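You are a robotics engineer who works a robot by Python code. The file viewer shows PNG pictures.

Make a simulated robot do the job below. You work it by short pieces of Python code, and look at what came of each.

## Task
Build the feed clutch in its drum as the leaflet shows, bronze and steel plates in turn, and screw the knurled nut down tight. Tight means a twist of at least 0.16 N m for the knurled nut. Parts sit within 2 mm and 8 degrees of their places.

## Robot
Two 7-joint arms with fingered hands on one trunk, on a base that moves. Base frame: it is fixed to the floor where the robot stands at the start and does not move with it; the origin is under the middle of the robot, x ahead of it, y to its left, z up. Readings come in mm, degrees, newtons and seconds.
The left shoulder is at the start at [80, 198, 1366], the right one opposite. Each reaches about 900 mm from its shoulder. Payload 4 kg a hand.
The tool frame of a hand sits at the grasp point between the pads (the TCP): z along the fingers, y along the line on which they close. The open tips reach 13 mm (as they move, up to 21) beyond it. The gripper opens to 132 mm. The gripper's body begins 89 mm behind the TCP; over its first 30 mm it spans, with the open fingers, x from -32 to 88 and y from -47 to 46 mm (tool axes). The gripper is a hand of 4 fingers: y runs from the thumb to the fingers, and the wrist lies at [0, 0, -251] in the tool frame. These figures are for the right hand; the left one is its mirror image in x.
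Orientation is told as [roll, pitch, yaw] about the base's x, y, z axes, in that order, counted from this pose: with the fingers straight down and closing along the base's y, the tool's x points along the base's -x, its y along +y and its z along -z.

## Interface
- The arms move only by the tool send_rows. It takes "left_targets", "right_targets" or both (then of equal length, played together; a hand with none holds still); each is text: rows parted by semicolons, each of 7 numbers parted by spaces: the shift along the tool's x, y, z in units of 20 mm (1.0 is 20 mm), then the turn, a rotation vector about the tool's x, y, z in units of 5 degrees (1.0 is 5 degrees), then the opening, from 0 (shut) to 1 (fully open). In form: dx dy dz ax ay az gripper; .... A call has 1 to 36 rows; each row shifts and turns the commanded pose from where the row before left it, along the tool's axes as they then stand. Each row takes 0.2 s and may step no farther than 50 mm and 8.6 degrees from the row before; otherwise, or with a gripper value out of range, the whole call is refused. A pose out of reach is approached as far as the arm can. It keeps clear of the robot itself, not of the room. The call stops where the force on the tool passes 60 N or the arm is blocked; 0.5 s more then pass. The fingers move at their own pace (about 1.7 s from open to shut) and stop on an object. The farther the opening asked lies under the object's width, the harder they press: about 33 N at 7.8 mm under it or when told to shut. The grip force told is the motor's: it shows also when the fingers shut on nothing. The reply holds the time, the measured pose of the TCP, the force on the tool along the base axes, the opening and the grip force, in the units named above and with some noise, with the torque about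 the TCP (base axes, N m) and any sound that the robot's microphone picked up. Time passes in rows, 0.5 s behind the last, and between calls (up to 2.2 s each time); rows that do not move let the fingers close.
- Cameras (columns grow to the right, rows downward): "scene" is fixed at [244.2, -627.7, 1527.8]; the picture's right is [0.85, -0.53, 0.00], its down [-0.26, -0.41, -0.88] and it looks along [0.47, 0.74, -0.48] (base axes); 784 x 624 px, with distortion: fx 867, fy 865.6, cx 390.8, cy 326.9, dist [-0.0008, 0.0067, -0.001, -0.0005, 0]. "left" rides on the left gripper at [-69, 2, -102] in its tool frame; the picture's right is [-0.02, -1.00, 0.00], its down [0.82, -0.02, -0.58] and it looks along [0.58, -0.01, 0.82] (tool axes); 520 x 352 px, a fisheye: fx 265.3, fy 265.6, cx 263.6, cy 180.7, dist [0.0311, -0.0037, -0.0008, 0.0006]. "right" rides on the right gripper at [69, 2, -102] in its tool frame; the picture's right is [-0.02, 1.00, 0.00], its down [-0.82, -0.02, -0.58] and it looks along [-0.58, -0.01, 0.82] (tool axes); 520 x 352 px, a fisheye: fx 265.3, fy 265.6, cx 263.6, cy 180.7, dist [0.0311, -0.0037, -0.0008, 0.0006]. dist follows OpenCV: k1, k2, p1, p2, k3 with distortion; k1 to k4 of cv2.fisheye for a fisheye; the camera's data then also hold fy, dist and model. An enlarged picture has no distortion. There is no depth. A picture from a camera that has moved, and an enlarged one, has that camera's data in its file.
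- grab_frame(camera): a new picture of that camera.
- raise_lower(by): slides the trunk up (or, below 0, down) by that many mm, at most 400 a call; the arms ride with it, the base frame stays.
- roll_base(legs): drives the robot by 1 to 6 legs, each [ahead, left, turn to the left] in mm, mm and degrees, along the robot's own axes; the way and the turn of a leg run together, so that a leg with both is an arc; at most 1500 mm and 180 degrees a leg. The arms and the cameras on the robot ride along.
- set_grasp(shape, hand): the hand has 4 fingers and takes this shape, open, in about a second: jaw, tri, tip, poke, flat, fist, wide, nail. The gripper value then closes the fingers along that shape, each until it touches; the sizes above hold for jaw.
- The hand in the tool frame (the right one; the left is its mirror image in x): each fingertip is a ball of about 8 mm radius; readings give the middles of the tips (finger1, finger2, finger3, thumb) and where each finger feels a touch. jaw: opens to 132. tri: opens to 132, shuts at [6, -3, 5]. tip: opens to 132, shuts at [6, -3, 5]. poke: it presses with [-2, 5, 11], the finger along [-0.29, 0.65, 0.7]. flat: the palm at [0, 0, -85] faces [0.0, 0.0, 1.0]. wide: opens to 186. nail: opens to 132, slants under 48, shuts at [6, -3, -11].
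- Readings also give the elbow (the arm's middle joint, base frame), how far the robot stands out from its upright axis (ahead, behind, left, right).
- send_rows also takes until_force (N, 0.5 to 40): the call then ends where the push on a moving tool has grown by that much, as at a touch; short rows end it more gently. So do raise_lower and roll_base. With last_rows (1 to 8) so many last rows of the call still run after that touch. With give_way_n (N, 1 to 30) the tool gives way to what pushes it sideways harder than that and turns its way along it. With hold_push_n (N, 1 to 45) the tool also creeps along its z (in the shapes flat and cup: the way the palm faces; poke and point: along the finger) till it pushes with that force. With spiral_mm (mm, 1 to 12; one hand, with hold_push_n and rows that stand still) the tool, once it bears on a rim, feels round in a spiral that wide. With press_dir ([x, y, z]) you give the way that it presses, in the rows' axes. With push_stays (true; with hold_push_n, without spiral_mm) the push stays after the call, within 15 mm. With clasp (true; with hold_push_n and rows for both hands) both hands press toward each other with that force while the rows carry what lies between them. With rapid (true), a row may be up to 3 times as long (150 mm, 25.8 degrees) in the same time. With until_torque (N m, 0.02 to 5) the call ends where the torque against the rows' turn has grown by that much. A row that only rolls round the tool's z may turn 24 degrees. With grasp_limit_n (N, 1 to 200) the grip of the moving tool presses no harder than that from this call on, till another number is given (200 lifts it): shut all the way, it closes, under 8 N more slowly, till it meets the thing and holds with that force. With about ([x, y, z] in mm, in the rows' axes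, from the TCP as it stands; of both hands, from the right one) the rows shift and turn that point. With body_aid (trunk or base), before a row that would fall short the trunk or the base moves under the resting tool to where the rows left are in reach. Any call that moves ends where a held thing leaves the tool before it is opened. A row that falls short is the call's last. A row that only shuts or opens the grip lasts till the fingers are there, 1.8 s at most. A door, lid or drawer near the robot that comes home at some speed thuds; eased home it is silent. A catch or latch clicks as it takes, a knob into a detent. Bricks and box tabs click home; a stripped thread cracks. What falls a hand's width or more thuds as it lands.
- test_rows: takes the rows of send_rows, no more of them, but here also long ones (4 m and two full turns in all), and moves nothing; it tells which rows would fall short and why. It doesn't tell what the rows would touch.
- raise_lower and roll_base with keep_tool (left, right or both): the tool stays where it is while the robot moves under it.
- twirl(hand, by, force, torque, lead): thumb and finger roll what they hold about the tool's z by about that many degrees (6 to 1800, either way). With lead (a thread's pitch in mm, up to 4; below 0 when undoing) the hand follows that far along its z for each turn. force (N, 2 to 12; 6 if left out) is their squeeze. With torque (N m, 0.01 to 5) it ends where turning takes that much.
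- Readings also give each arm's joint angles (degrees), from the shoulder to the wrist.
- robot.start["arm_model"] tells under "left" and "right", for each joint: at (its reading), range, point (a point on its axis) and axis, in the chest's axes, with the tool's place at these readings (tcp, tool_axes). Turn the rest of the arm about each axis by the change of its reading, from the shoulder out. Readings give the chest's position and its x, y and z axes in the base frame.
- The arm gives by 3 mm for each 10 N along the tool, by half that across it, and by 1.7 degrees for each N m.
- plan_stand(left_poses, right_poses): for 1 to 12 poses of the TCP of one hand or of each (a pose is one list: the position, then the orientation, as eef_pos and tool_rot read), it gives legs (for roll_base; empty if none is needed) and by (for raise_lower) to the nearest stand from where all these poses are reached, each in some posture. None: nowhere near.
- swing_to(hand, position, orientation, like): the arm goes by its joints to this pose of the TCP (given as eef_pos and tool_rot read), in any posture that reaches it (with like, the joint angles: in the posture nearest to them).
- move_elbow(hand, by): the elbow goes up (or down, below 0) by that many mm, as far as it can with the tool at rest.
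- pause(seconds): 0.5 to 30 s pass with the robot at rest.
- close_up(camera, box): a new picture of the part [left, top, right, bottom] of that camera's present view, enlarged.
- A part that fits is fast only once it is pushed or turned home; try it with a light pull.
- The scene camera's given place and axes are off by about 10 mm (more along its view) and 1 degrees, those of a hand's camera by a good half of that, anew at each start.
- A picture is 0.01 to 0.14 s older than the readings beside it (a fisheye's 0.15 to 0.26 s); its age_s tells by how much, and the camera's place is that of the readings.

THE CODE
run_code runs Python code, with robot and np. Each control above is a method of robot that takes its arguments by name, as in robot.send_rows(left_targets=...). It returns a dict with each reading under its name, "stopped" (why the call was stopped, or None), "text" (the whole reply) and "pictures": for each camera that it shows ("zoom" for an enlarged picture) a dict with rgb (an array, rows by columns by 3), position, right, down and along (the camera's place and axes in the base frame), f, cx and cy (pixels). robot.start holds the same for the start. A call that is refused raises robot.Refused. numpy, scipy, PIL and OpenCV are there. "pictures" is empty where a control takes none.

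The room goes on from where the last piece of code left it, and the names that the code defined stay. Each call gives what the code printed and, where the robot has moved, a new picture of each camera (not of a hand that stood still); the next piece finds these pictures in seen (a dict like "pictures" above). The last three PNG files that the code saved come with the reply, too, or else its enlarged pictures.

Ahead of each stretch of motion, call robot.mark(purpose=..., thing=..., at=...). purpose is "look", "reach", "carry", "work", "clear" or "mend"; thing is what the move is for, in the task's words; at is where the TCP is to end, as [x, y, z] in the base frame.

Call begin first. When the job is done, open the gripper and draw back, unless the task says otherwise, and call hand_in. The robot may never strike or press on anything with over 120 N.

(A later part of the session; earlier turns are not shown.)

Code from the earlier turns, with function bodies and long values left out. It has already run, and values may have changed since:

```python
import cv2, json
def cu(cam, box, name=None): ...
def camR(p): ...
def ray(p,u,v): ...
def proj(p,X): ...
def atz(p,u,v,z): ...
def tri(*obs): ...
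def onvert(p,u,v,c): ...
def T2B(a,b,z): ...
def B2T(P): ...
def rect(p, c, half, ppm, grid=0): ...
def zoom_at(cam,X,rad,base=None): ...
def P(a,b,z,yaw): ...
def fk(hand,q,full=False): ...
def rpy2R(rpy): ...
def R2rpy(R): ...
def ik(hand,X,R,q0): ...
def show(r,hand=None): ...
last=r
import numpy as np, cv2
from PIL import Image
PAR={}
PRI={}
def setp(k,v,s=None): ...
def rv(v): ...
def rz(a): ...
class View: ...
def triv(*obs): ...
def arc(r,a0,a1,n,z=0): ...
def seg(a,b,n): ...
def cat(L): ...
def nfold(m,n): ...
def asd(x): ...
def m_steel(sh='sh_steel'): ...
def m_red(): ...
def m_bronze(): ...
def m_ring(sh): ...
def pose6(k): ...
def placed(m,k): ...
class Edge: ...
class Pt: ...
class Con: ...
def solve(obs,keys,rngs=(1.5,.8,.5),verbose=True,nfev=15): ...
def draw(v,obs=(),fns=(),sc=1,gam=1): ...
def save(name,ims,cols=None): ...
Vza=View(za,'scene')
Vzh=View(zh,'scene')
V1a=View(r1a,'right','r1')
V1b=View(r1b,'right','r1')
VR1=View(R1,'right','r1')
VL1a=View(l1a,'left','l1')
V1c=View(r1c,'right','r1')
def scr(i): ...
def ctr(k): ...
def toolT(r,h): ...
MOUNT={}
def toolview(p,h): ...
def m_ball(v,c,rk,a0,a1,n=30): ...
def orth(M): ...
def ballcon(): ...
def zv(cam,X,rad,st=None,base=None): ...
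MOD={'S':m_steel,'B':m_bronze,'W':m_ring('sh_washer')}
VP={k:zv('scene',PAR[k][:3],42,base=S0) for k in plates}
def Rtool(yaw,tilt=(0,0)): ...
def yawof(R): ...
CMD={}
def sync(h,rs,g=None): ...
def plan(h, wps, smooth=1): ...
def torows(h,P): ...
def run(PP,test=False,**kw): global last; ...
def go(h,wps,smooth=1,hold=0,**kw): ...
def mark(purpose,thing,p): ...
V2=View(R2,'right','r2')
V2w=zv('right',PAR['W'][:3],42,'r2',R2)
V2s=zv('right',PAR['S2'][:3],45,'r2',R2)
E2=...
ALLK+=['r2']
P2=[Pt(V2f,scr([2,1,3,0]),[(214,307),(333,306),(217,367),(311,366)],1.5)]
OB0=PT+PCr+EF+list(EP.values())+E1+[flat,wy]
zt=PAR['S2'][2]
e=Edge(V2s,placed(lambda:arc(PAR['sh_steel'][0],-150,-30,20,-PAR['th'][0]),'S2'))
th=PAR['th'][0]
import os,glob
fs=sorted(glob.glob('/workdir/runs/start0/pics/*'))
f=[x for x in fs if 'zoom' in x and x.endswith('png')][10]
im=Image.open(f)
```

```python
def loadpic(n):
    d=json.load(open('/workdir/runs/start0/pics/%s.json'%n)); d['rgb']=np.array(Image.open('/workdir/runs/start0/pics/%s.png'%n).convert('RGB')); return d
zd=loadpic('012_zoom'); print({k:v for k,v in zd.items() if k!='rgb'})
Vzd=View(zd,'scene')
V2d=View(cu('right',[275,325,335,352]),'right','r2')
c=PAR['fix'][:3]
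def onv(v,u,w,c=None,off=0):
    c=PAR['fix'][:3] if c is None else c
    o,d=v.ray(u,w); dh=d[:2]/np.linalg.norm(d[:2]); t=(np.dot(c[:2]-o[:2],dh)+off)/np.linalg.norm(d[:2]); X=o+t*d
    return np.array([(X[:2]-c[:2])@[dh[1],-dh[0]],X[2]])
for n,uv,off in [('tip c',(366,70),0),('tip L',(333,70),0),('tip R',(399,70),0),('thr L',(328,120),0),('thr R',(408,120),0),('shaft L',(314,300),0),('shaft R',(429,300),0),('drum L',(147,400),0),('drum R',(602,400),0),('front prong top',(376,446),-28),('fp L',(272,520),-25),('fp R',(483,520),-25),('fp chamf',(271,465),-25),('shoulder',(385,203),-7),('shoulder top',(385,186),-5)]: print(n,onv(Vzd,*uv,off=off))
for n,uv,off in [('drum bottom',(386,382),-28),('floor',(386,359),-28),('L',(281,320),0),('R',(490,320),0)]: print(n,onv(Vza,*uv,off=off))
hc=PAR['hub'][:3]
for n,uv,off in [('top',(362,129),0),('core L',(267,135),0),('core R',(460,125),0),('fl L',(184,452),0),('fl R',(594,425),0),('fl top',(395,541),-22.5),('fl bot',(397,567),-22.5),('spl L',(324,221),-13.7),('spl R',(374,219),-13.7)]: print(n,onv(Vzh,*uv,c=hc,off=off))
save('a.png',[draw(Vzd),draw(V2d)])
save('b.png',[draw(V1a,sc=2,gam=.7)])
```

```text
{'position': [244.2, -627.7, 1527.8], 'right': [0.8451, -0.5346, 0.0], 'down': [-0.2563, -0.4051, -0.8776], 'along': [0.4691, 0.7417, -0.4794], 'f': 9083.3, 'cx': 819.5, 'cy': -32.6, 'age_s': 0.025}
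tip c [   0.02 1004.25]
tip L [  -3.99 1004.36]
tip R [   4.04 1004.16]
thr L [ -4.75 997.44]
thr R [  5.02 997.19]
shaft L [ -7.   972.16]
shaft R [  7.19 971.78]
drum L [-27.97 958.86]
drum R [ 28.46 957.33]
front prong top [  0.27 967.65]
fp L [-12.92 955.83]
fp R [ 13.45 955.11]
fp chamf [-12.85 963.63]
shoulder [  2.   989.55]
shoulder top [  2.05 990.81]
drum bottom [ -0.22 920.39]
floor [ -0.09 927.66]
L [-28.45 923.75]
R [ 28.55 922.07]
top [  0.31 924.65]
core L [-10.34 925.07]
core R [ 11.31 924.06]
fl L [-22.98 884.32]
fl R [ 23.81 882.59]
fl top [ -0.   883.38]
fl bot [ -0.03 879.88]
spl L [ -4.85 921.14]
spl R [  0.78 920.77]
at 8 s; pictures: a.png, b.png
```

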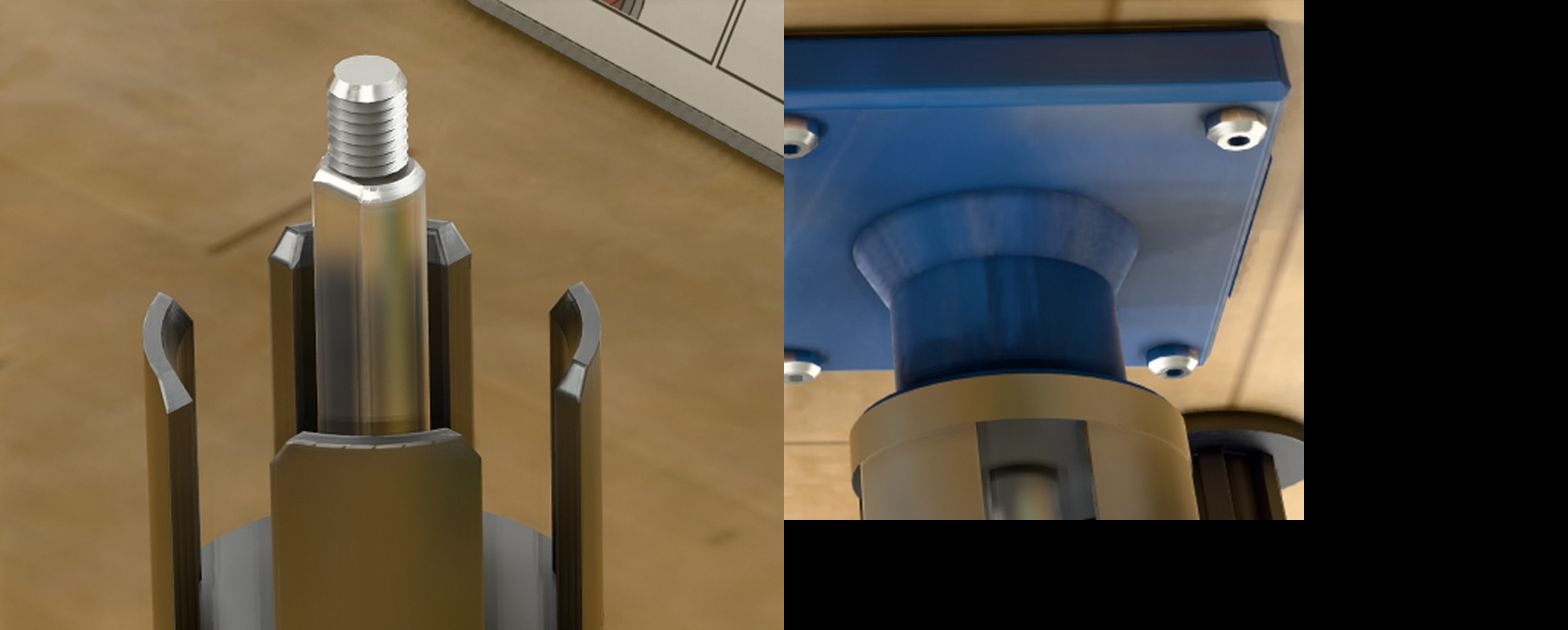

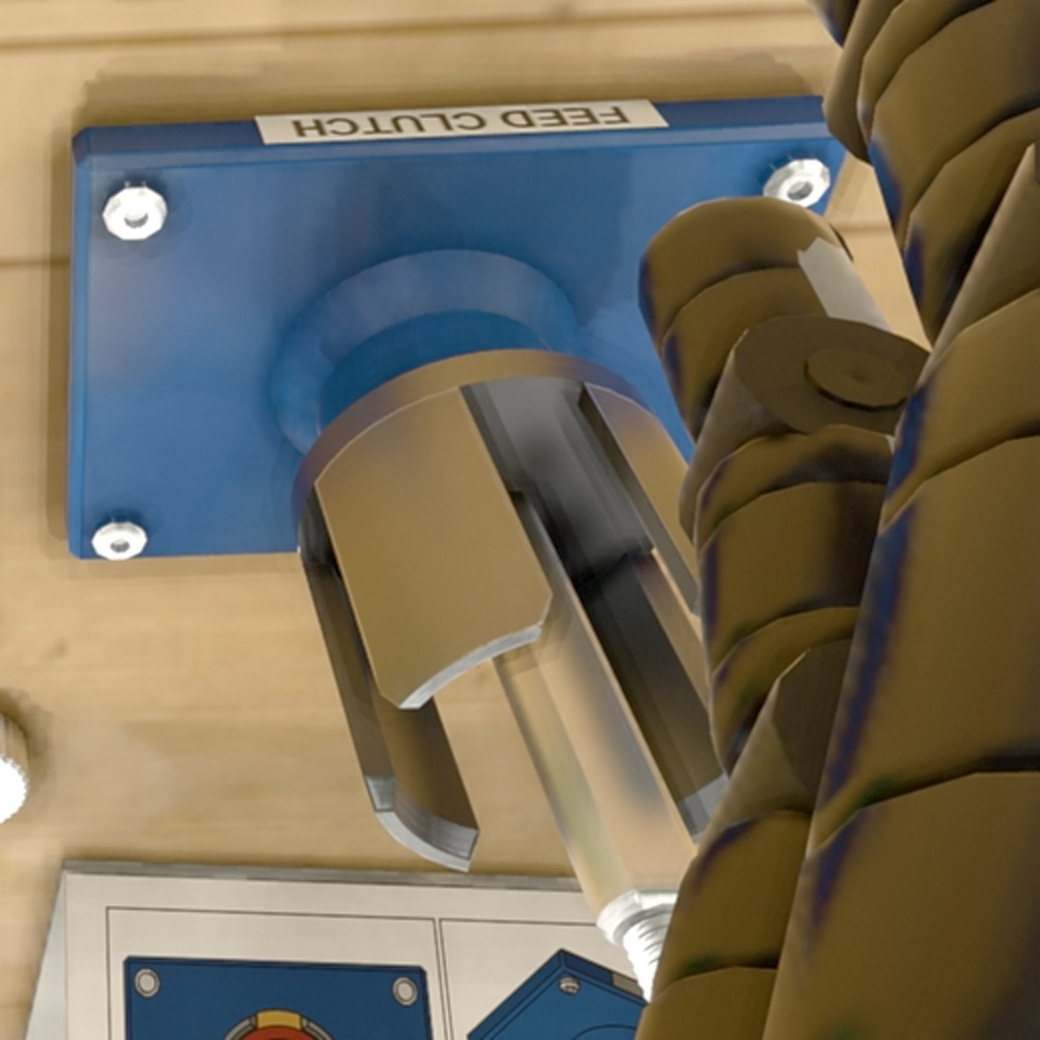

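```python
setp('drum',[752.66,30.26,967.5,0]); setp('sh_drum',[28.3,24.6,8.9,40.2,3.6,2.3,36.7,3.9]) # Ro,Ri,half gap,prong height,chamfer h, chamfer w, tip above prongs, tip r
def drum_parts(k):
    Ro,Ri,g,H,ch,cw,tip,tr=PAR['sh_drum']; R=rz(90*k); out={}
    xo=np.sqrt(Ro**2-g*g); xi=np.sqrt(Ri**2-g*g); a=asd((g+cw)/Ro)
    # prong k lies between the slots at 90k and 90k+90
    out['top']=arc(Ro,a+2,88-a,10,0)
    out['e0']=seg([xo,g,-ch-1],[xo,g,-H+2],12); out['e1']=seg([g,xo,-ch-1],[g,xo,-H+2],12)
    out['i0']=seg([xi,g,-ch-1],[xi,g,-H+2],12); out['i1']=seg([g,xi,-ch-1],[g,xi,-H+2],12)
    x2=np.sqrt(Ro**2-(g+cw)**2)
    out['c0']=seg([xo,g,-ch],[x2,g+cw,0],4); out['c1']=seg([g,xo,-ch],[g+cw,x2,0],4)
    out['floor']=arc(Ro,-asd(g/Ro)+2,asd(g/Ro)-2,6,-H)
    return {n:(m[0]@R.T,m[1]@R.T) for n,m in out.items()}
def m_drum(sel):
    def f():
        L=[]
        for k,ns in sel.items():
            if k=='tip': L.append(arc(PAR['sh_drum'][7],ns[0],ns[1],14,PAR['sh_drum'][6])); continue
            d=drum_parts(k); L+=[d[n] for n in ns.split()]
        return cat(L)
    return placed(f,'drum')
ED=[Edge(Vzd,m_drum({2:'top e0 e1 c0 c1',0:'top c0 c1',1:'top c1',3:'top c0','tip':(-60,150)}),sig=2,thr=2.5),
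    Edge(Vza,m_drum({2:'top e0 e1 c0 c1 floor',3:'floor top','tip':(-60,150)}),thr=2.5),
    Edge(V1a,m_drum({2:'top e0 e1 c0 c1 floor',3:'top',1:'e1'}),thr=2.5),
    Edge(V2d,m_drum({2:'e1',3:'e0 floor'}),thr=2.5)]
_=solve(ED,['drum','sh_drum'],rngs=(1.2,.7,.5))
save('a.png',[draw(Vzd,ED),draw(Vza,ED)]); save('b.png',[draw(V1a,ED,sc=1.5),draw(V2d,ED,sc=1.5)])
```

```text
drum [752.3   29.84 968.    -0.18] +- [0.08 0.07 0.09 0.11]
sh_drum [  28.34 2020.54    8.77   41.31    3.67    2.21   36.56    3.98] +- [0.04 0.   0.05 0.1  0.24 0.15 0.13 0.1 ]
res [(87, 0.59), (78, 0.23), (70, 0.34), (12, 0.21)]
at 8 s; pictures: a.png, b.png
```

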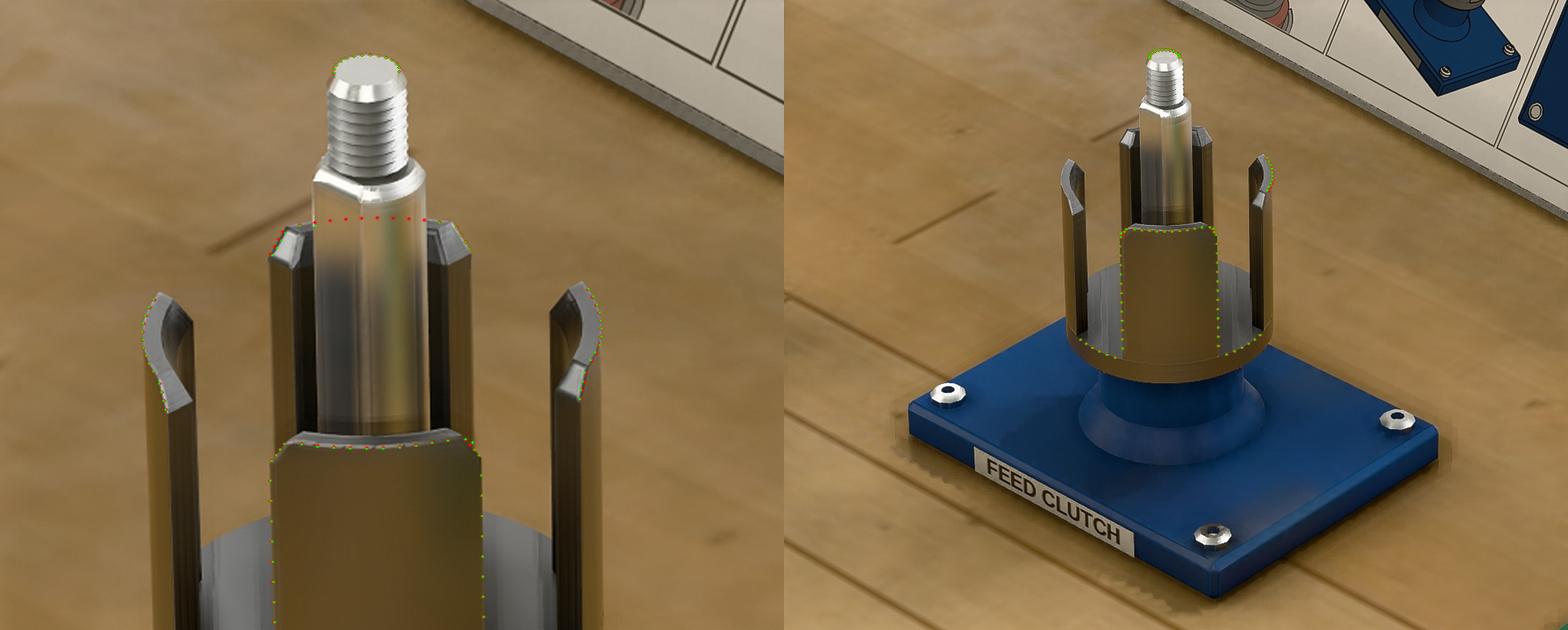

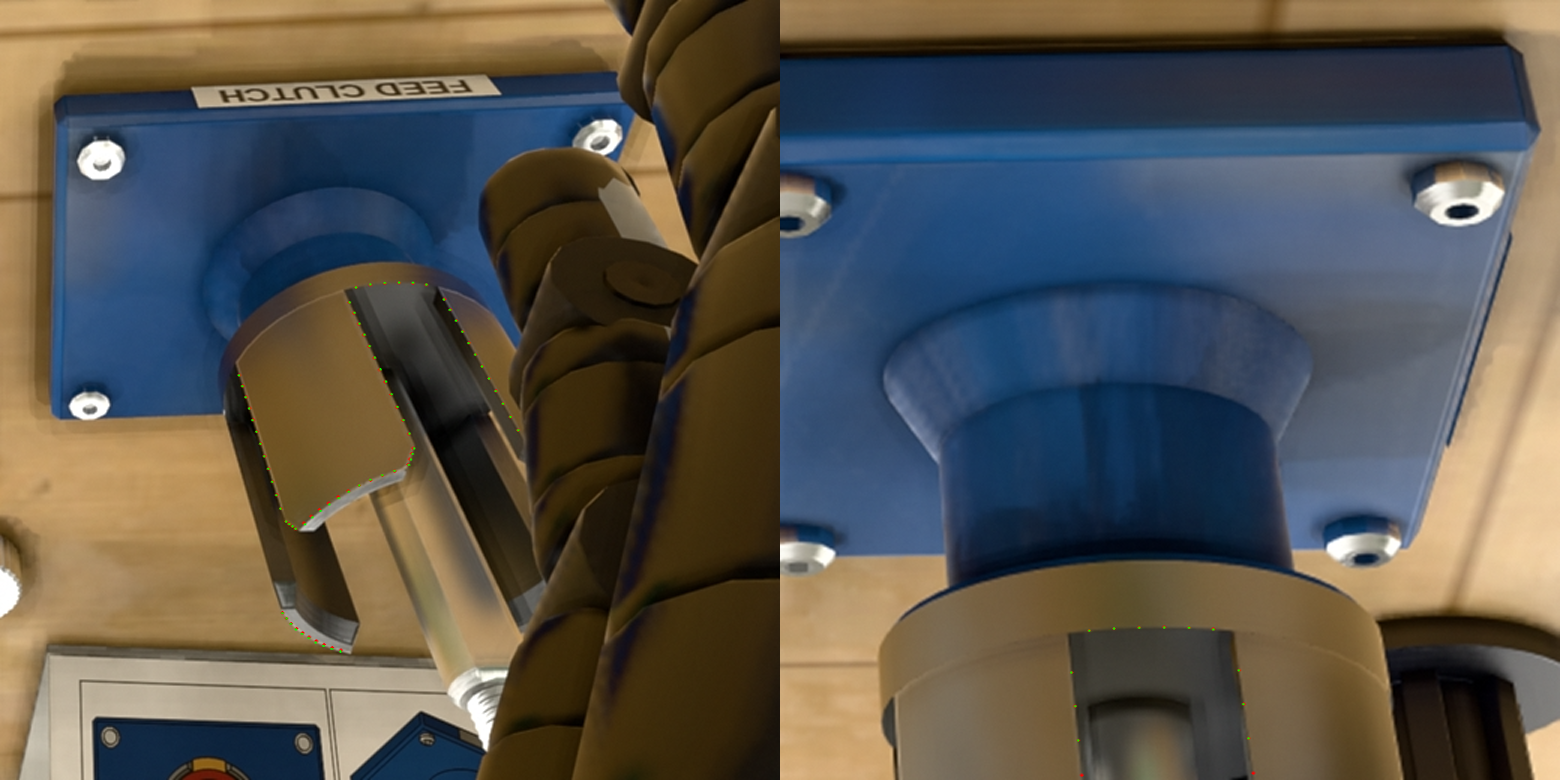

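```python
PAR['sh_drum'][1]=24.5; setp('sh_drum',PAR['sh_drum'],[1,.01,1,2,1,1,2,.5])
tie=Con(lambda:np.r_[(PAR['drum'][:2]-PAR['fix'][:2])/.05,(PAR['drum'][3]-PAR['fix'][3])/.05])
P2+= [Pt(V2d,scr([1,0]),[(454,141),(390,372)],3)]
ALLK+=['drum','sh_drum']; OBS=OB0+P2+E2+ED+[tie]
_=solve(OBS,ALLK,rngs=(.5,))
def tcp(v):
    n=PAR[v.st]; Rt=rv(n[3:])@v.R.T@MOUNT[v.cam][0]; return Rt,v.o+n[:3]-Rt@MOUNT[v.cam][1]
def ptcp(v):
    Rt,t=tcp(v); print('tcp',t,'yaw %.2f'%yawof(Rt),'tilt',np.degrees(Rt[:2,2]),'err',t-CMD[v.cam]['p']); return Rt,t
ptcp(V2); print(toolT(last,'right')[1]); 
v=View(seen['right'],'right','tmp'); ptcp(v)
print(tcp(VR1))
```

```text
cam_scene [-11.94  -7.9    4.96  -0.84  -0.17   0.19] +- [1.31 0.88 1.51 0.03 0.07 0.04]
cam_right [ 2.59  2.16  6.86  0.67  0.51 -0.85] +- [0.19 0.32 0.58 0.05 0.06 0.06]
cam_left [ 1.28  0.85  9.25  0.26 -0.16 -0.29] +- [0.5  0.68 0.57 0.29 0.17 0.11]
r0 [ 0.3   0.13  0.26  0.   -0.06  0.01] +- [0.47 0.45 0.36 0.06 0.05 0.05]
r1 [ 0.35  0.55 -0.2  -0.03  0.03 -0.03] +- [0.37 0.38 0.28 0.05 0.05 0.04]
l1 [-0.64 -0.03  0.13 -0.01  0.03 -0.03] +- [0.44 0.47 0.39 0.06 0.06 0.06]
fix [752.34  29.96 895.57  -0.17] +- [0.45 0.42 0.69 0.12]
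sh_scr [36.89 50.72] +- [0.18 0.2 ]
hub [694.71 175.34 924.77   0.  ] +- [0.5  0.49 0.69 1.  ]
rb [8.08] +- [0.3]
S1 [ 710.55 -147.96  900.43    9.99] +- [0.35 0.34 0.66 0.2 ]
S2 [ 794.05 -221.58  900.51   -4.01] +- [0.4  0.38 0.66 0.18]
S3 [ 710.5  -368.67  900.41  -18.02] +- [0.46 0.47 0.66 0.15]
B1 [ 794.06 -147.99  900.44  -25.05] +- [0.4  0.36 0.67 0.13]
B2 [ 710.57 -221.45  900.43   16.96] +- [0.38 0.36 0.67 0.13]
B3 [ 710.51 -295.09  900.44   18.94] +- [0.42 0.41 0.67 0.13]
B4 [ 794.11 -368.74  900.37  -27.03] +- [0.47 0.5  0.66 0.11]
W [ 794.09 -295.13  900.18   -0.  ] +- [0.43 0.43 0.67 1.  ]
sh_steel [23.4  11.36 14.27  6.17] +- [0.04 0.03 0.03 0.04]
sh_bronze [23.61 28.78 14.63 16.86] +- [0.04 0.05 0.03 0.05]
sh_washer [18.9   7.18] +- [0.04 0.04]
r2 [ 0.01 -0.67 -0.21 -0.02  0.04  0.03] +- [0.43 0.45 0.28 0.05 0.05 0.04]
drum [752.33  29.95 968.04  -0.17] +- [0.45 0.42 0.67 0.12]
sh_drum [28.36 24.5   8.77 41.39  3.67  2.21 36.61  3.98] +- [0.06 0.01 0.05 0.13 0.23 0.14 0.14 0.1 ]
res [(6, 0.83), (6, 1.22), (6, 0.8), (2, 1.52), (2, 0.88), (2, 0.33), (2, 0.95), (2, 0.36), (2, 0.24), (2, 0.69), (2, 0.26), (2, 0.41), (2, 0.22), (2, 0.09), (10, 2.1), (7, 3.24), (7, 3.66), (10, 0.56), (10, 2.0), (10, 0.96), (6, 2.16), (10, 1.53), (132, 0.21), (132, 0.19), (132, 0.2), (120, 0.17), (120, 0.2), (120, 0.22), (120, 0.27), (86, 0.29), (132, 0.2), (120, 0.13), (132, 0.34), (8, 0.89), (4, 2.08), (89, 0.17), (132, 0.19), (104, 0.32), (132, 0.52), (120, 0.21), (122, 0.16), (87, 0.55), (78, 0.2), (70, 0.34), (12, 0.12)]
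tcp [ 794.65 -304.7   939.28] yaw 89.93 tilt [0.15 0.15] err [-1.35  0.3   1.28]
[ 797.34 -304.57  939.4 ]
tcp [ 794.75 -304.    939.51] yaw 89.90 tilt [0.18 0.17] err [-1.25  1.    1.51]
(array([[-1.  ,  0.01, -0.  ],
       [ 0.01,  1.  , -0.  ],
       [ 0.  , -0.  , -1.  ]]), array([646.1 , -54.36, 986.49]))
at 8 s; pictures: none, as the robot has not moved
```

```python
OFF={'right':np.array([-1.0,.4,1.3]),'left':np.zeros(3)}
def G(w): return w/132.
Wp=np.r_[PAR['W'][:2],904.2]
mark('reach','copper washer',Wp)
r=go('right',[(Wp+[0,0,12]-OFF['right'],40,G(32),10)],hold=1)
NST=[10]
def newst(h):
    NST[0]+=1; k='%s%d'%(h[0],NST[0]); setp(k,np.zeros(6),[.8,.8,.8,.1,.1,.1]); return k
def snap(h):
    b=robot.grab_frame(camera=h)['pictures'][h]; st=newst(h); return b,st,View(b,h,st)
b,st,V=snap('right')
v=zv('right',PAR['W'][:3],40,st,b); v2=zv('right',PAR['S2'][:3],35,st,b)
save('a.png',[draw(v,fns=[placed(MOD['W'],'W')]),draw(v2,fns=[placed(m_steel,'S2')])])
```

```text
right n 8 t 9.8 T [ 794.09 -294.49  918.4 ] yaw 40.10 err [-1.    1.04  3.5 ] tilt [-0.21  0.09] F [-0.37 -0.21  0.8 ] M [ 0.02 -0.01  0.01] w 32.0 g 0.0
   tips [[17.8, 24.4, 5.2], [-18.2, 23.2, 5.9], [-18.2, -24.1, 4.3], [17.9, -24.1, 5.4]]
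   > right joints allow a turn about the tool's z of: [280.0, -80.0]
at 10 s; pictures: scene, right, a.png
```

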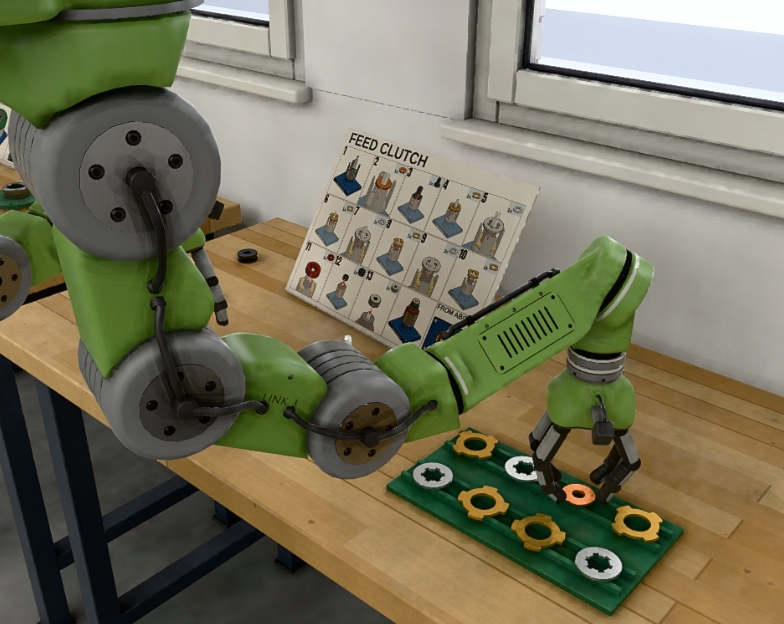

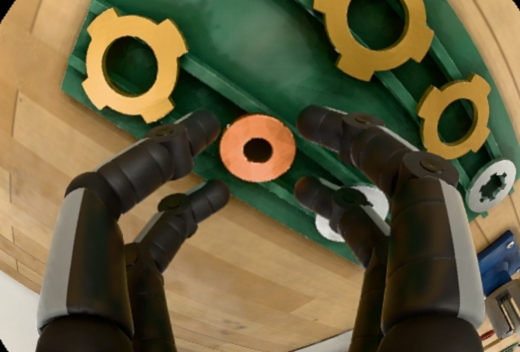

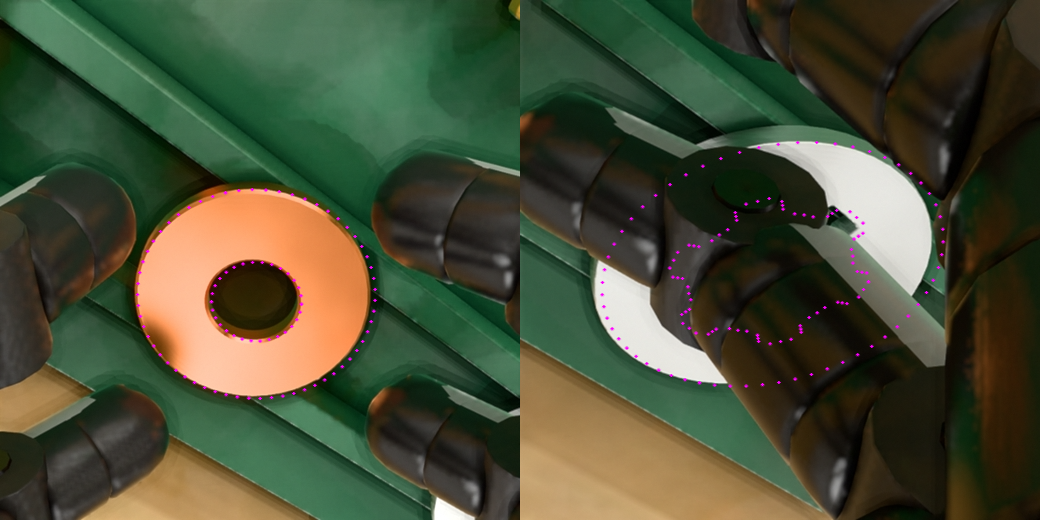

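```python
v3=zv('right',PAR['B4'][:3],36,st,b); v4=zv('right',PAR['B3'][:3],36,st,b); v5=zv('right',PAR['B2'][:3],36,st,b)
E3=[Edge(v,placed(MOD['W'],'W')),Edge(v3,placed(m_bronze,'B4')),Edge(v4,placed(m_bronze,'B3')),Edge(v5,placed(m_bronze,'B2'))]
_=solve(E3,[st],rngs=(1.5,1,.6,.4)); ptcp(V)
for k in ('r0','r1','r2','l1'): PRI[k]=(np.zeros(6),np.array([.8,.8,.8,.1,.1,.1]))
ALLK+=[st]; OBS+=E3
_=solve(OBS,ALLK,rngs=(.4,),verbose=False); 
for k in ('cam_right',st,'W','drum','sh_steel'): print(k,PAR[k])
ptcp(V); print(PAR['S1'][:2]-PAR['B4'][:2])
save('a.png',[draw(x,E3) for x in (v,v3,v4,v5)],2)
```

```text
r11 [-0.4  -0.05  1.16  0.04  0.03  0.29] +- [0.12 0.08 0.04 0.04 0.05 0.01]
res [(88, 0.2), (120, 0.22), (103, 0.31), (107, 0.17)]
tcp [ 792.48 -294.95  916.73] yaw 40.38 tilt [-0.16  0.17] err [-2.61  0.58  1.83]
cam_right [ 2.49  2.34  6.68  0.64  0.47 -0.84]
r11 [-0.31 -0.11  0.7   0.03  0.02  0.2 ]
W [ 794.28 -295.29  899.87    0.  ]
drum [752.7   30.17 967.8   -0.22]
sh_steel [23.42 11.37 14.28  6.18]
tcp [ 792.66 -295.12  916.28] yaw 40.29 tilt [-0.15  0.15] err [-2.42  0.41  1.38]
[-83.51 221.08]
at 10 s; pictures: a.png
```

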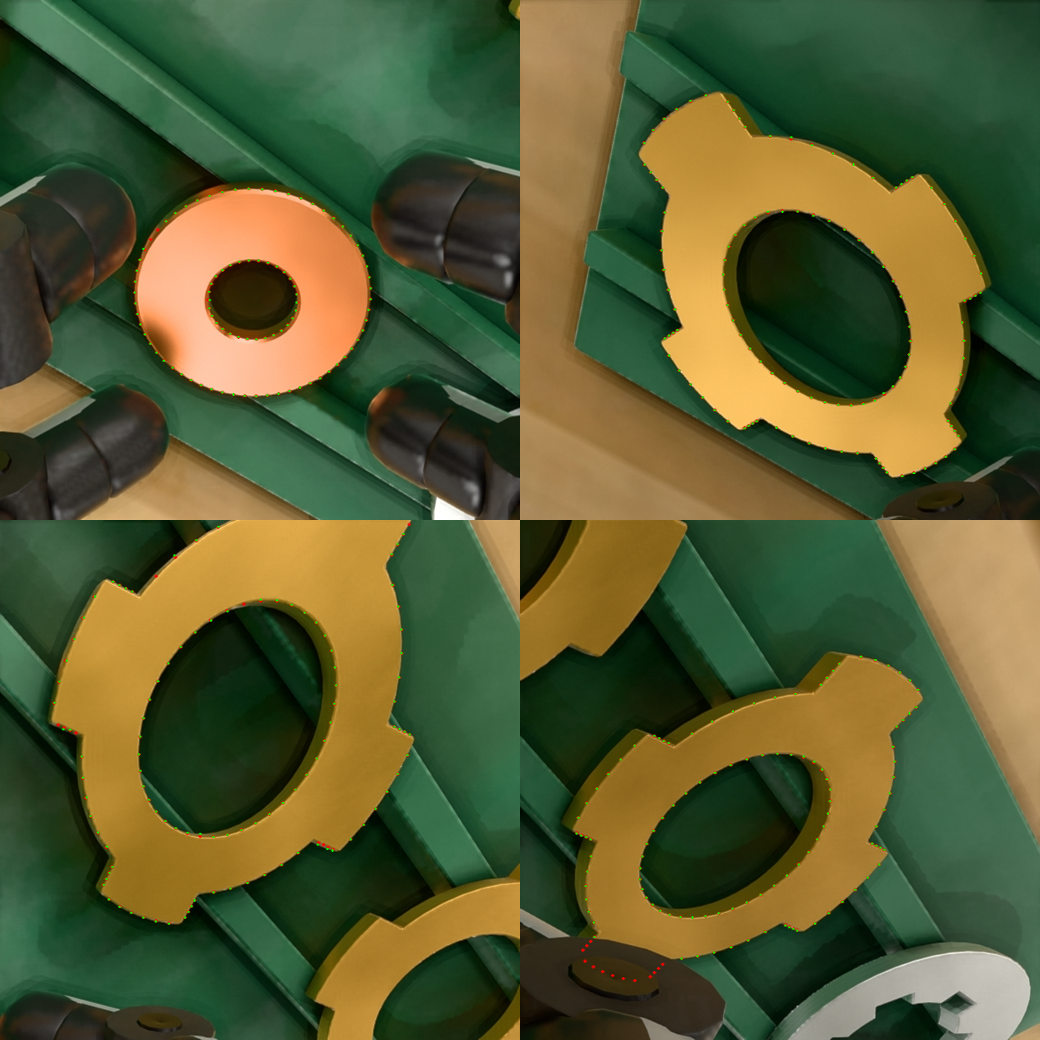

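```python
OFF['right']=tcp(V)[1]-CMD['right']['p']
Wp=np.r_[PAR['W'][:2],903.8]
mark('reach','copper washer',Wp)
r=go('right',[(Wp+[0,0,5]-OFF['right'],39.7,None,8),(Wp-OFF['right'],None,None,5)],smooth=0,until_force=6)
if not r['stopped']:
    r=go('right',[(None,None,0,1)],smooth=0,grasp_limit_n=14)
b,st,V=snap('right'); v=zv('right',PAR['W'][:3],40,st,b); save('a.png',draw(v,sc=1.5))
```

```text
right n 2 t 10.7 T [ 796.25 -294.59  904.6 ] yaw 39.90 err [-0.46  1.11  2.18] tilt [ 0.19 -0.23] F [-0.93  0.37 -0.3 ] M [-0.01  0.   -0.01] w 32.1 g 0.1
   tips [[17.8, 24.4, 5.2], [-18.2, 23.2, 5.9], [-18.2, -24.1, 4.3], [17.9, -24.1, 5.4]]
   > right joints allow a turn about the tool's z of: [280.0, -80.0]
right n 1 t 11.8 T [ 796.97 -295.32  904.  ] yaw 39.90 err [0.27 0.38 1.58] tilt [ 0.26 -0.31] F [ 1.15 -0.33 -0.4 ] M [ 0.03 -0.01  0.04] w 15.9 g 14.2
   tips [[18.2, 16.0, 3.5], [-17.8, 15.3, 4.3], [-17.7, -14.8, 5.1], [19.1, -12.8, 4.6]]
   > left_mean force: [0.12, 0.04, 0.28]
   > right_mean force: [0.24, -0.15, 0.03]
   > right_touch: [[14.8, 10.6, 4.3], [-14.8, 11.4, 3.4], [-14.2, -11.8, 4.0], [16.3, -8.7, 5.6]]
   > right joints allow a turn about the tool's z of: [280.0, -80.0]
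at 12 s; pictures: scene, right, a.png
```

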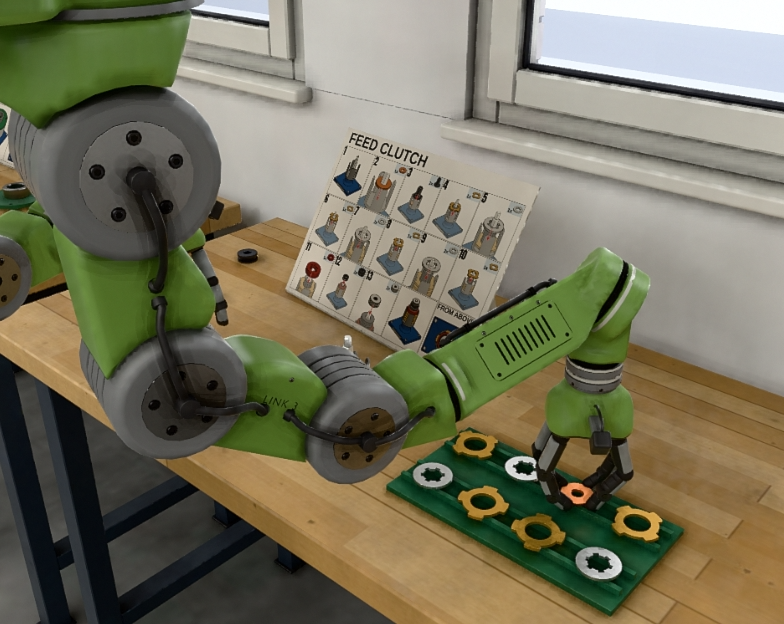

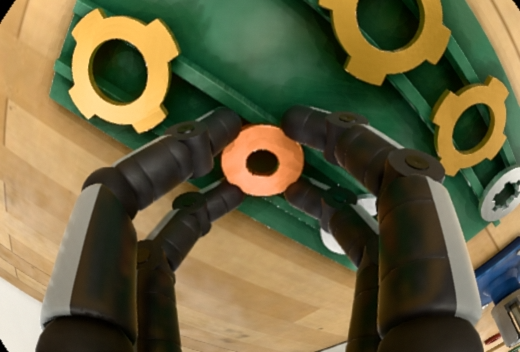

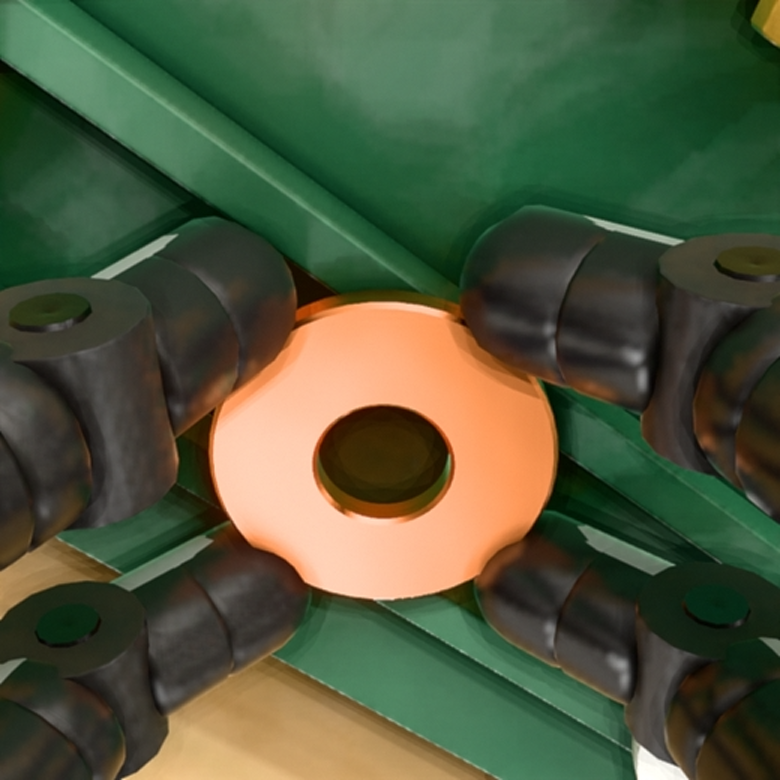

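```python
D=PAR['drum'][:2].copy()
OFF['right']=np.array([-1.,.4,1.4])
p0=CMD['right']['p']
hov=np.r_[D,1022]
mark('carry','copper washer',hov)
w=[(p0+[0,0,8],None,None,8),(p0+[0,8,45],None,None,25),(np.r_[D+[12,-130],1030],43,None,48),(np.r_[D+[0,-20],1032]-OFF['right'],45,None,38),(hov-OFF['right'],45,None,14)]
r=go('right',w,hold=1)
b,st,V=snap('right'); v=zv('right',np.r_[D,1000],45,st,b); vf=zv('right',np.r_[D,900],75,st,b)
vs=zv('scene',np.r_[D,1000],55)
save('a.png',[draw(v,fns=[m_drum({0:'top',1:'top',2:'top e0 e1',3:'top'})]),draw(vf,fns=[scr([0,1,2,3])])]); save('b.png',draw(vs))
```

```text
right n 15 t 16.1 T [ 752.37   29.46 1022.5 ] yaw 45.30 err [-1.33 -0.31  1.9 ] tilt [ 0.21 -0.07] F [-0.12 -0.8  -0.7 ] M [-0.01  0.   -0.03] w 13.7 g 13.8
   tips [[18.2, 16.0, 3.5], [-17.5, 13.4, 3.3], [-17.8, -13.9, 4.7], [19.2, -10.7, 3.6]]
   > right_touch: [[15.4, 11.6, 4.1], [-15.5, 10.7, 3.9], [-15.7, -11.4, 3.4], [15.8, -7.6, 4.1]]
   > right joints allow a turn about the tool's z of: [230.0, -130.0]
at 16 s; pictures: scene, right, a.png, b.png
```

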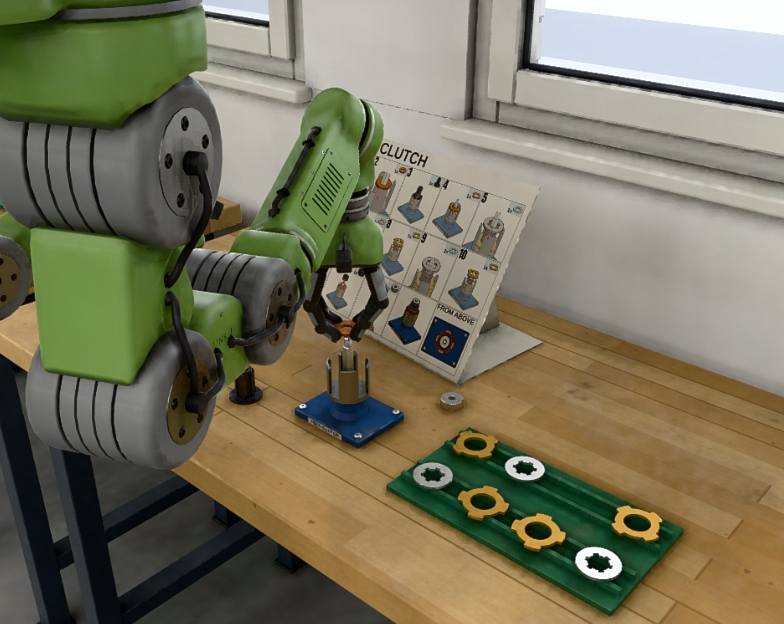

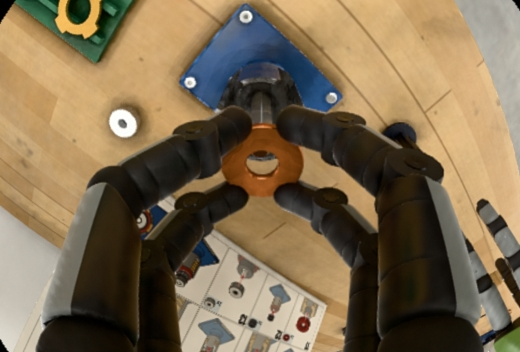

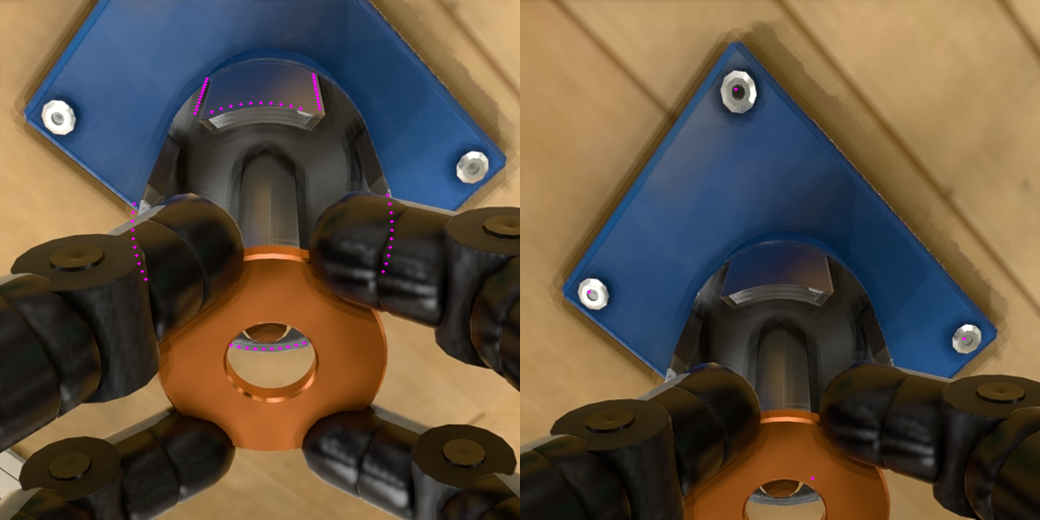

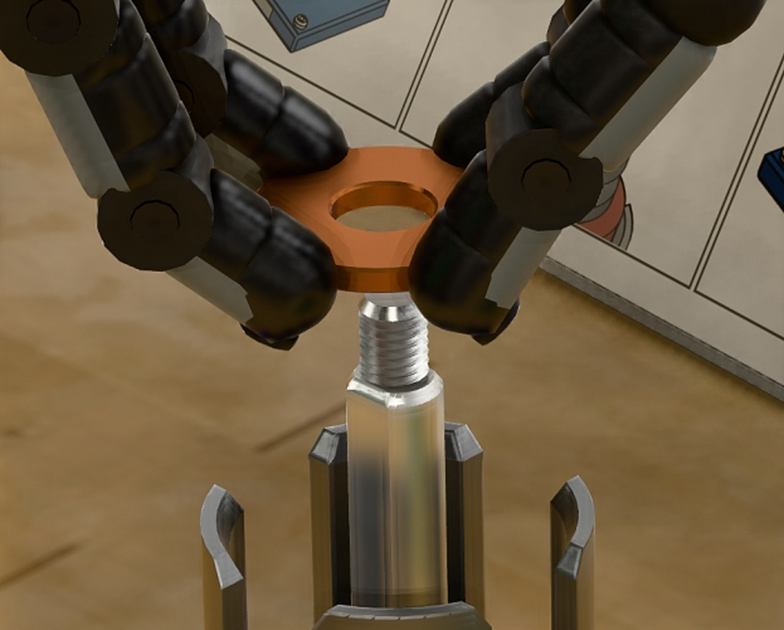

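```python
vh=zv('right',np.r_[D,1018],24,st,b)
Pf=Pt(vf,scr([1,2,0]),[(218,92),(73,294),(446,339)],1.5)
_=solve([Pf],[st],rngs=(None,),verbose=False)
Ed=Edge(v,m_drum({2:'top e0 e1 c0 c1'}),thr=2.5)
_=solve([Pf,Ed],[st],rngs=(.8,.5)); ptcp(V)
setp('h',[D[0],D[1],1020,0,0,0]); PRI['h']=(PAR['h'].copy(),np.array([9,9,9,.01,5,5]))
_=solve([Pt(v,ctr('h'),(271,363)),Pt(vs,ctr('h'),(384,204))],['h'],rngs=(None,))
mw=lambda:cat([arc(7.7,0,360,40),arc(18.4,205,245,10),arc(18.4,25,65,10)])
mw2=lambda:cat([arc(7.7,0,360,40),arc(18.4,205,245,10),arc(18.6,25,65,10),arc(18.9,-55,-35,6,-.5),arc(18.9,125,145,6,-.5)])
Eh=[Edge(vh,placed(mw2,'h'),thr=2.5),Edge(vs,placed(mw,'h'),thr=2.5)]
_=solve(Eh,['h'],rngs=(.7,.4,.3))
print('offset from axis',PAR['h'][:2]-D)
save('a.png',[draw(vh,Eh,sc=1.4),draw(vs,Eh,fns=[m_drum({2:'top',1:'top',3:'top'})])])
```

```text
r13 [ 0.14 -1.02 -0.38 -0.02 -0.01 -0.03] +- [0.28 0.28 0.53 0.08 0.09 0.09]
res [(6, 0.78), (41, 0.39)]
tcp [ 751.3    29.17 1021.32] yaw 45.08 tilt [ 0.2  -0.09] err [-2.4  -0.61  0.72]
h [ 750.91   29.97 1019.58    0.      0.      0.  ] +- [0.37 0.36 0.42 0.01 5.   5.  ]
res [(2, 0.97), (2, 0.84)]
h [ 751.12   30.35 1019.11    0.      0.29    0.48] +- [0.05 0.05 0.06 0.01 0.32 0.31]
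res [(65, 0.88), (57, 0.32)]
offset from axis [-1.58  0.17]
at 16 s; pictures: a.png
```

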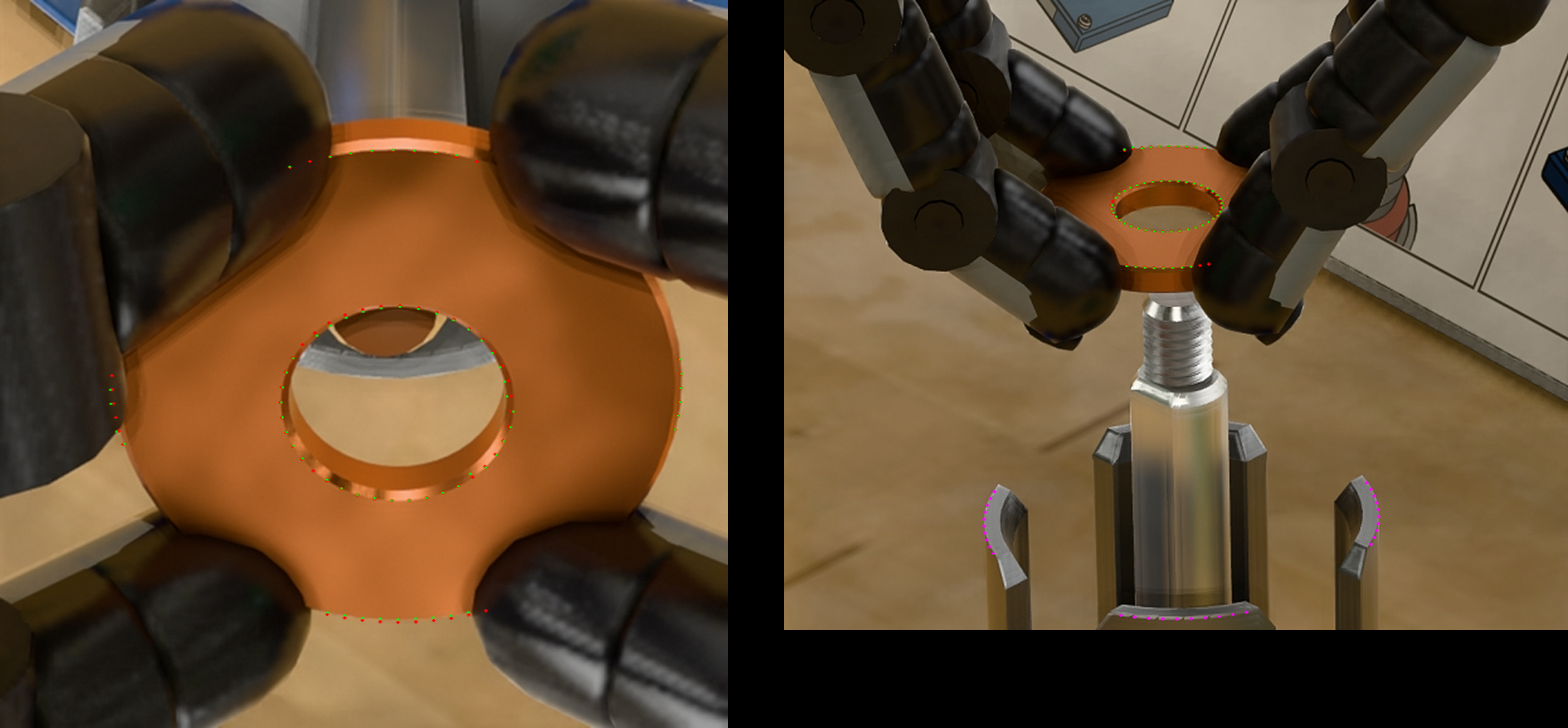

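```python
p=CMD['right']['p']+np.r_[D-PAR['h'][:2],0]; dz=tcp(V)[1][2]-CMD['right']['p'][2]
mark('carry','copper washer',np.r_[D,983])
r=go('right',[(np.r_[p[:2],1014-dz],None,None,5),(np.r_[p[:2],983-dz],None,None,4.5)],smooth=0,until_force=4)
b,st,V=snap('right'); v=zv('right',np.r_[D,975],40,st,b)
vs=zv('scene',np.r_[D,975],55)
save('a.png',[draw(v),draw(vs)])
```

```text
right n 9 t 18.4 T [753.23  29.94 983.9 ] yaw 45.30 err [-2.04  0.34  1.62] tilt [ 0.21 -0.07] F [ 0.41  0.71 -1.6 ] M [-0.    0.02  0.03] w 14.3 g 13.8
   tips [[18.2, 16.0, 3.5], [-17.5, 13.4, 3.3], [-17.8, -13.9, 4.7], [18.4, -11.5, 4.6]]
   > right_touch: [[15.5, 10.5, 4.2], [-16.2, 10.9, 3.6], [-15.6, -11.0, 4.6], [15.8, -8.1, 4.4]]
   > right joints allow a turn about the tool's z of: [240.0, -130.0]
at 18 s; pictures: scene, right, a.png
```

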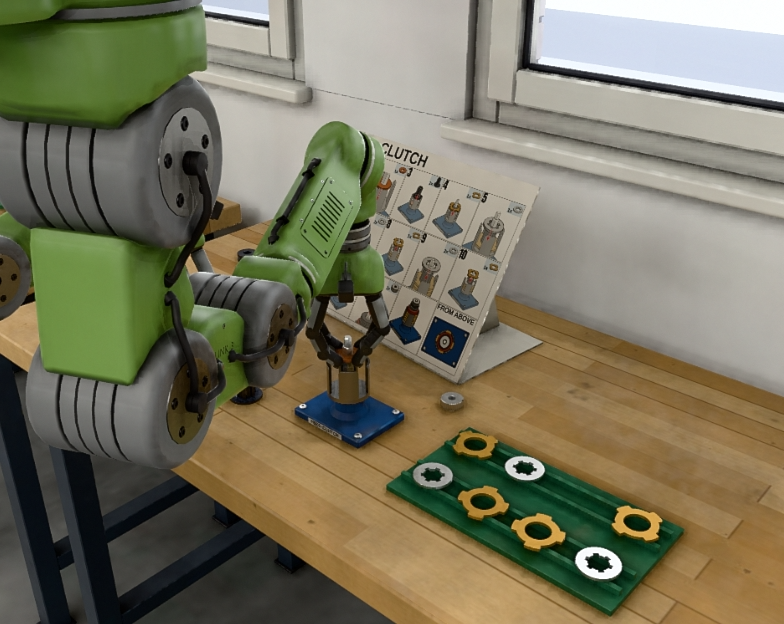

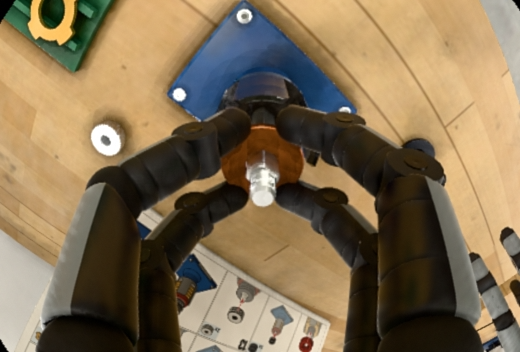

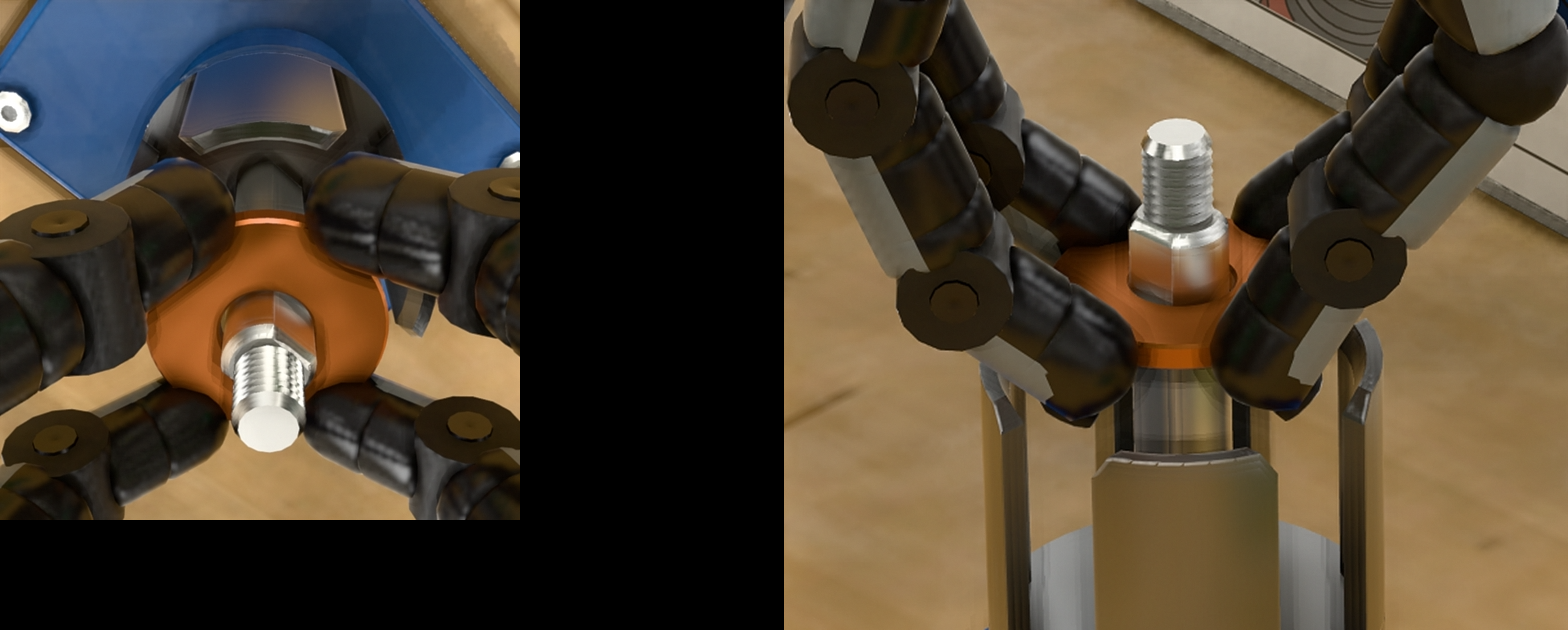

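```python
hz=PAR['hub'][2]
save('a.png',[vv.rect(PAR['hub'][:3],17,14,5) for vv in (Vzh,V1c,VL1a)])
save('b.png',[draw(vv,sc=1,gam=.5) for vv in (Vzh,VL1a)])
```

```text
at 18 s; pictures: a.png, b.png
```

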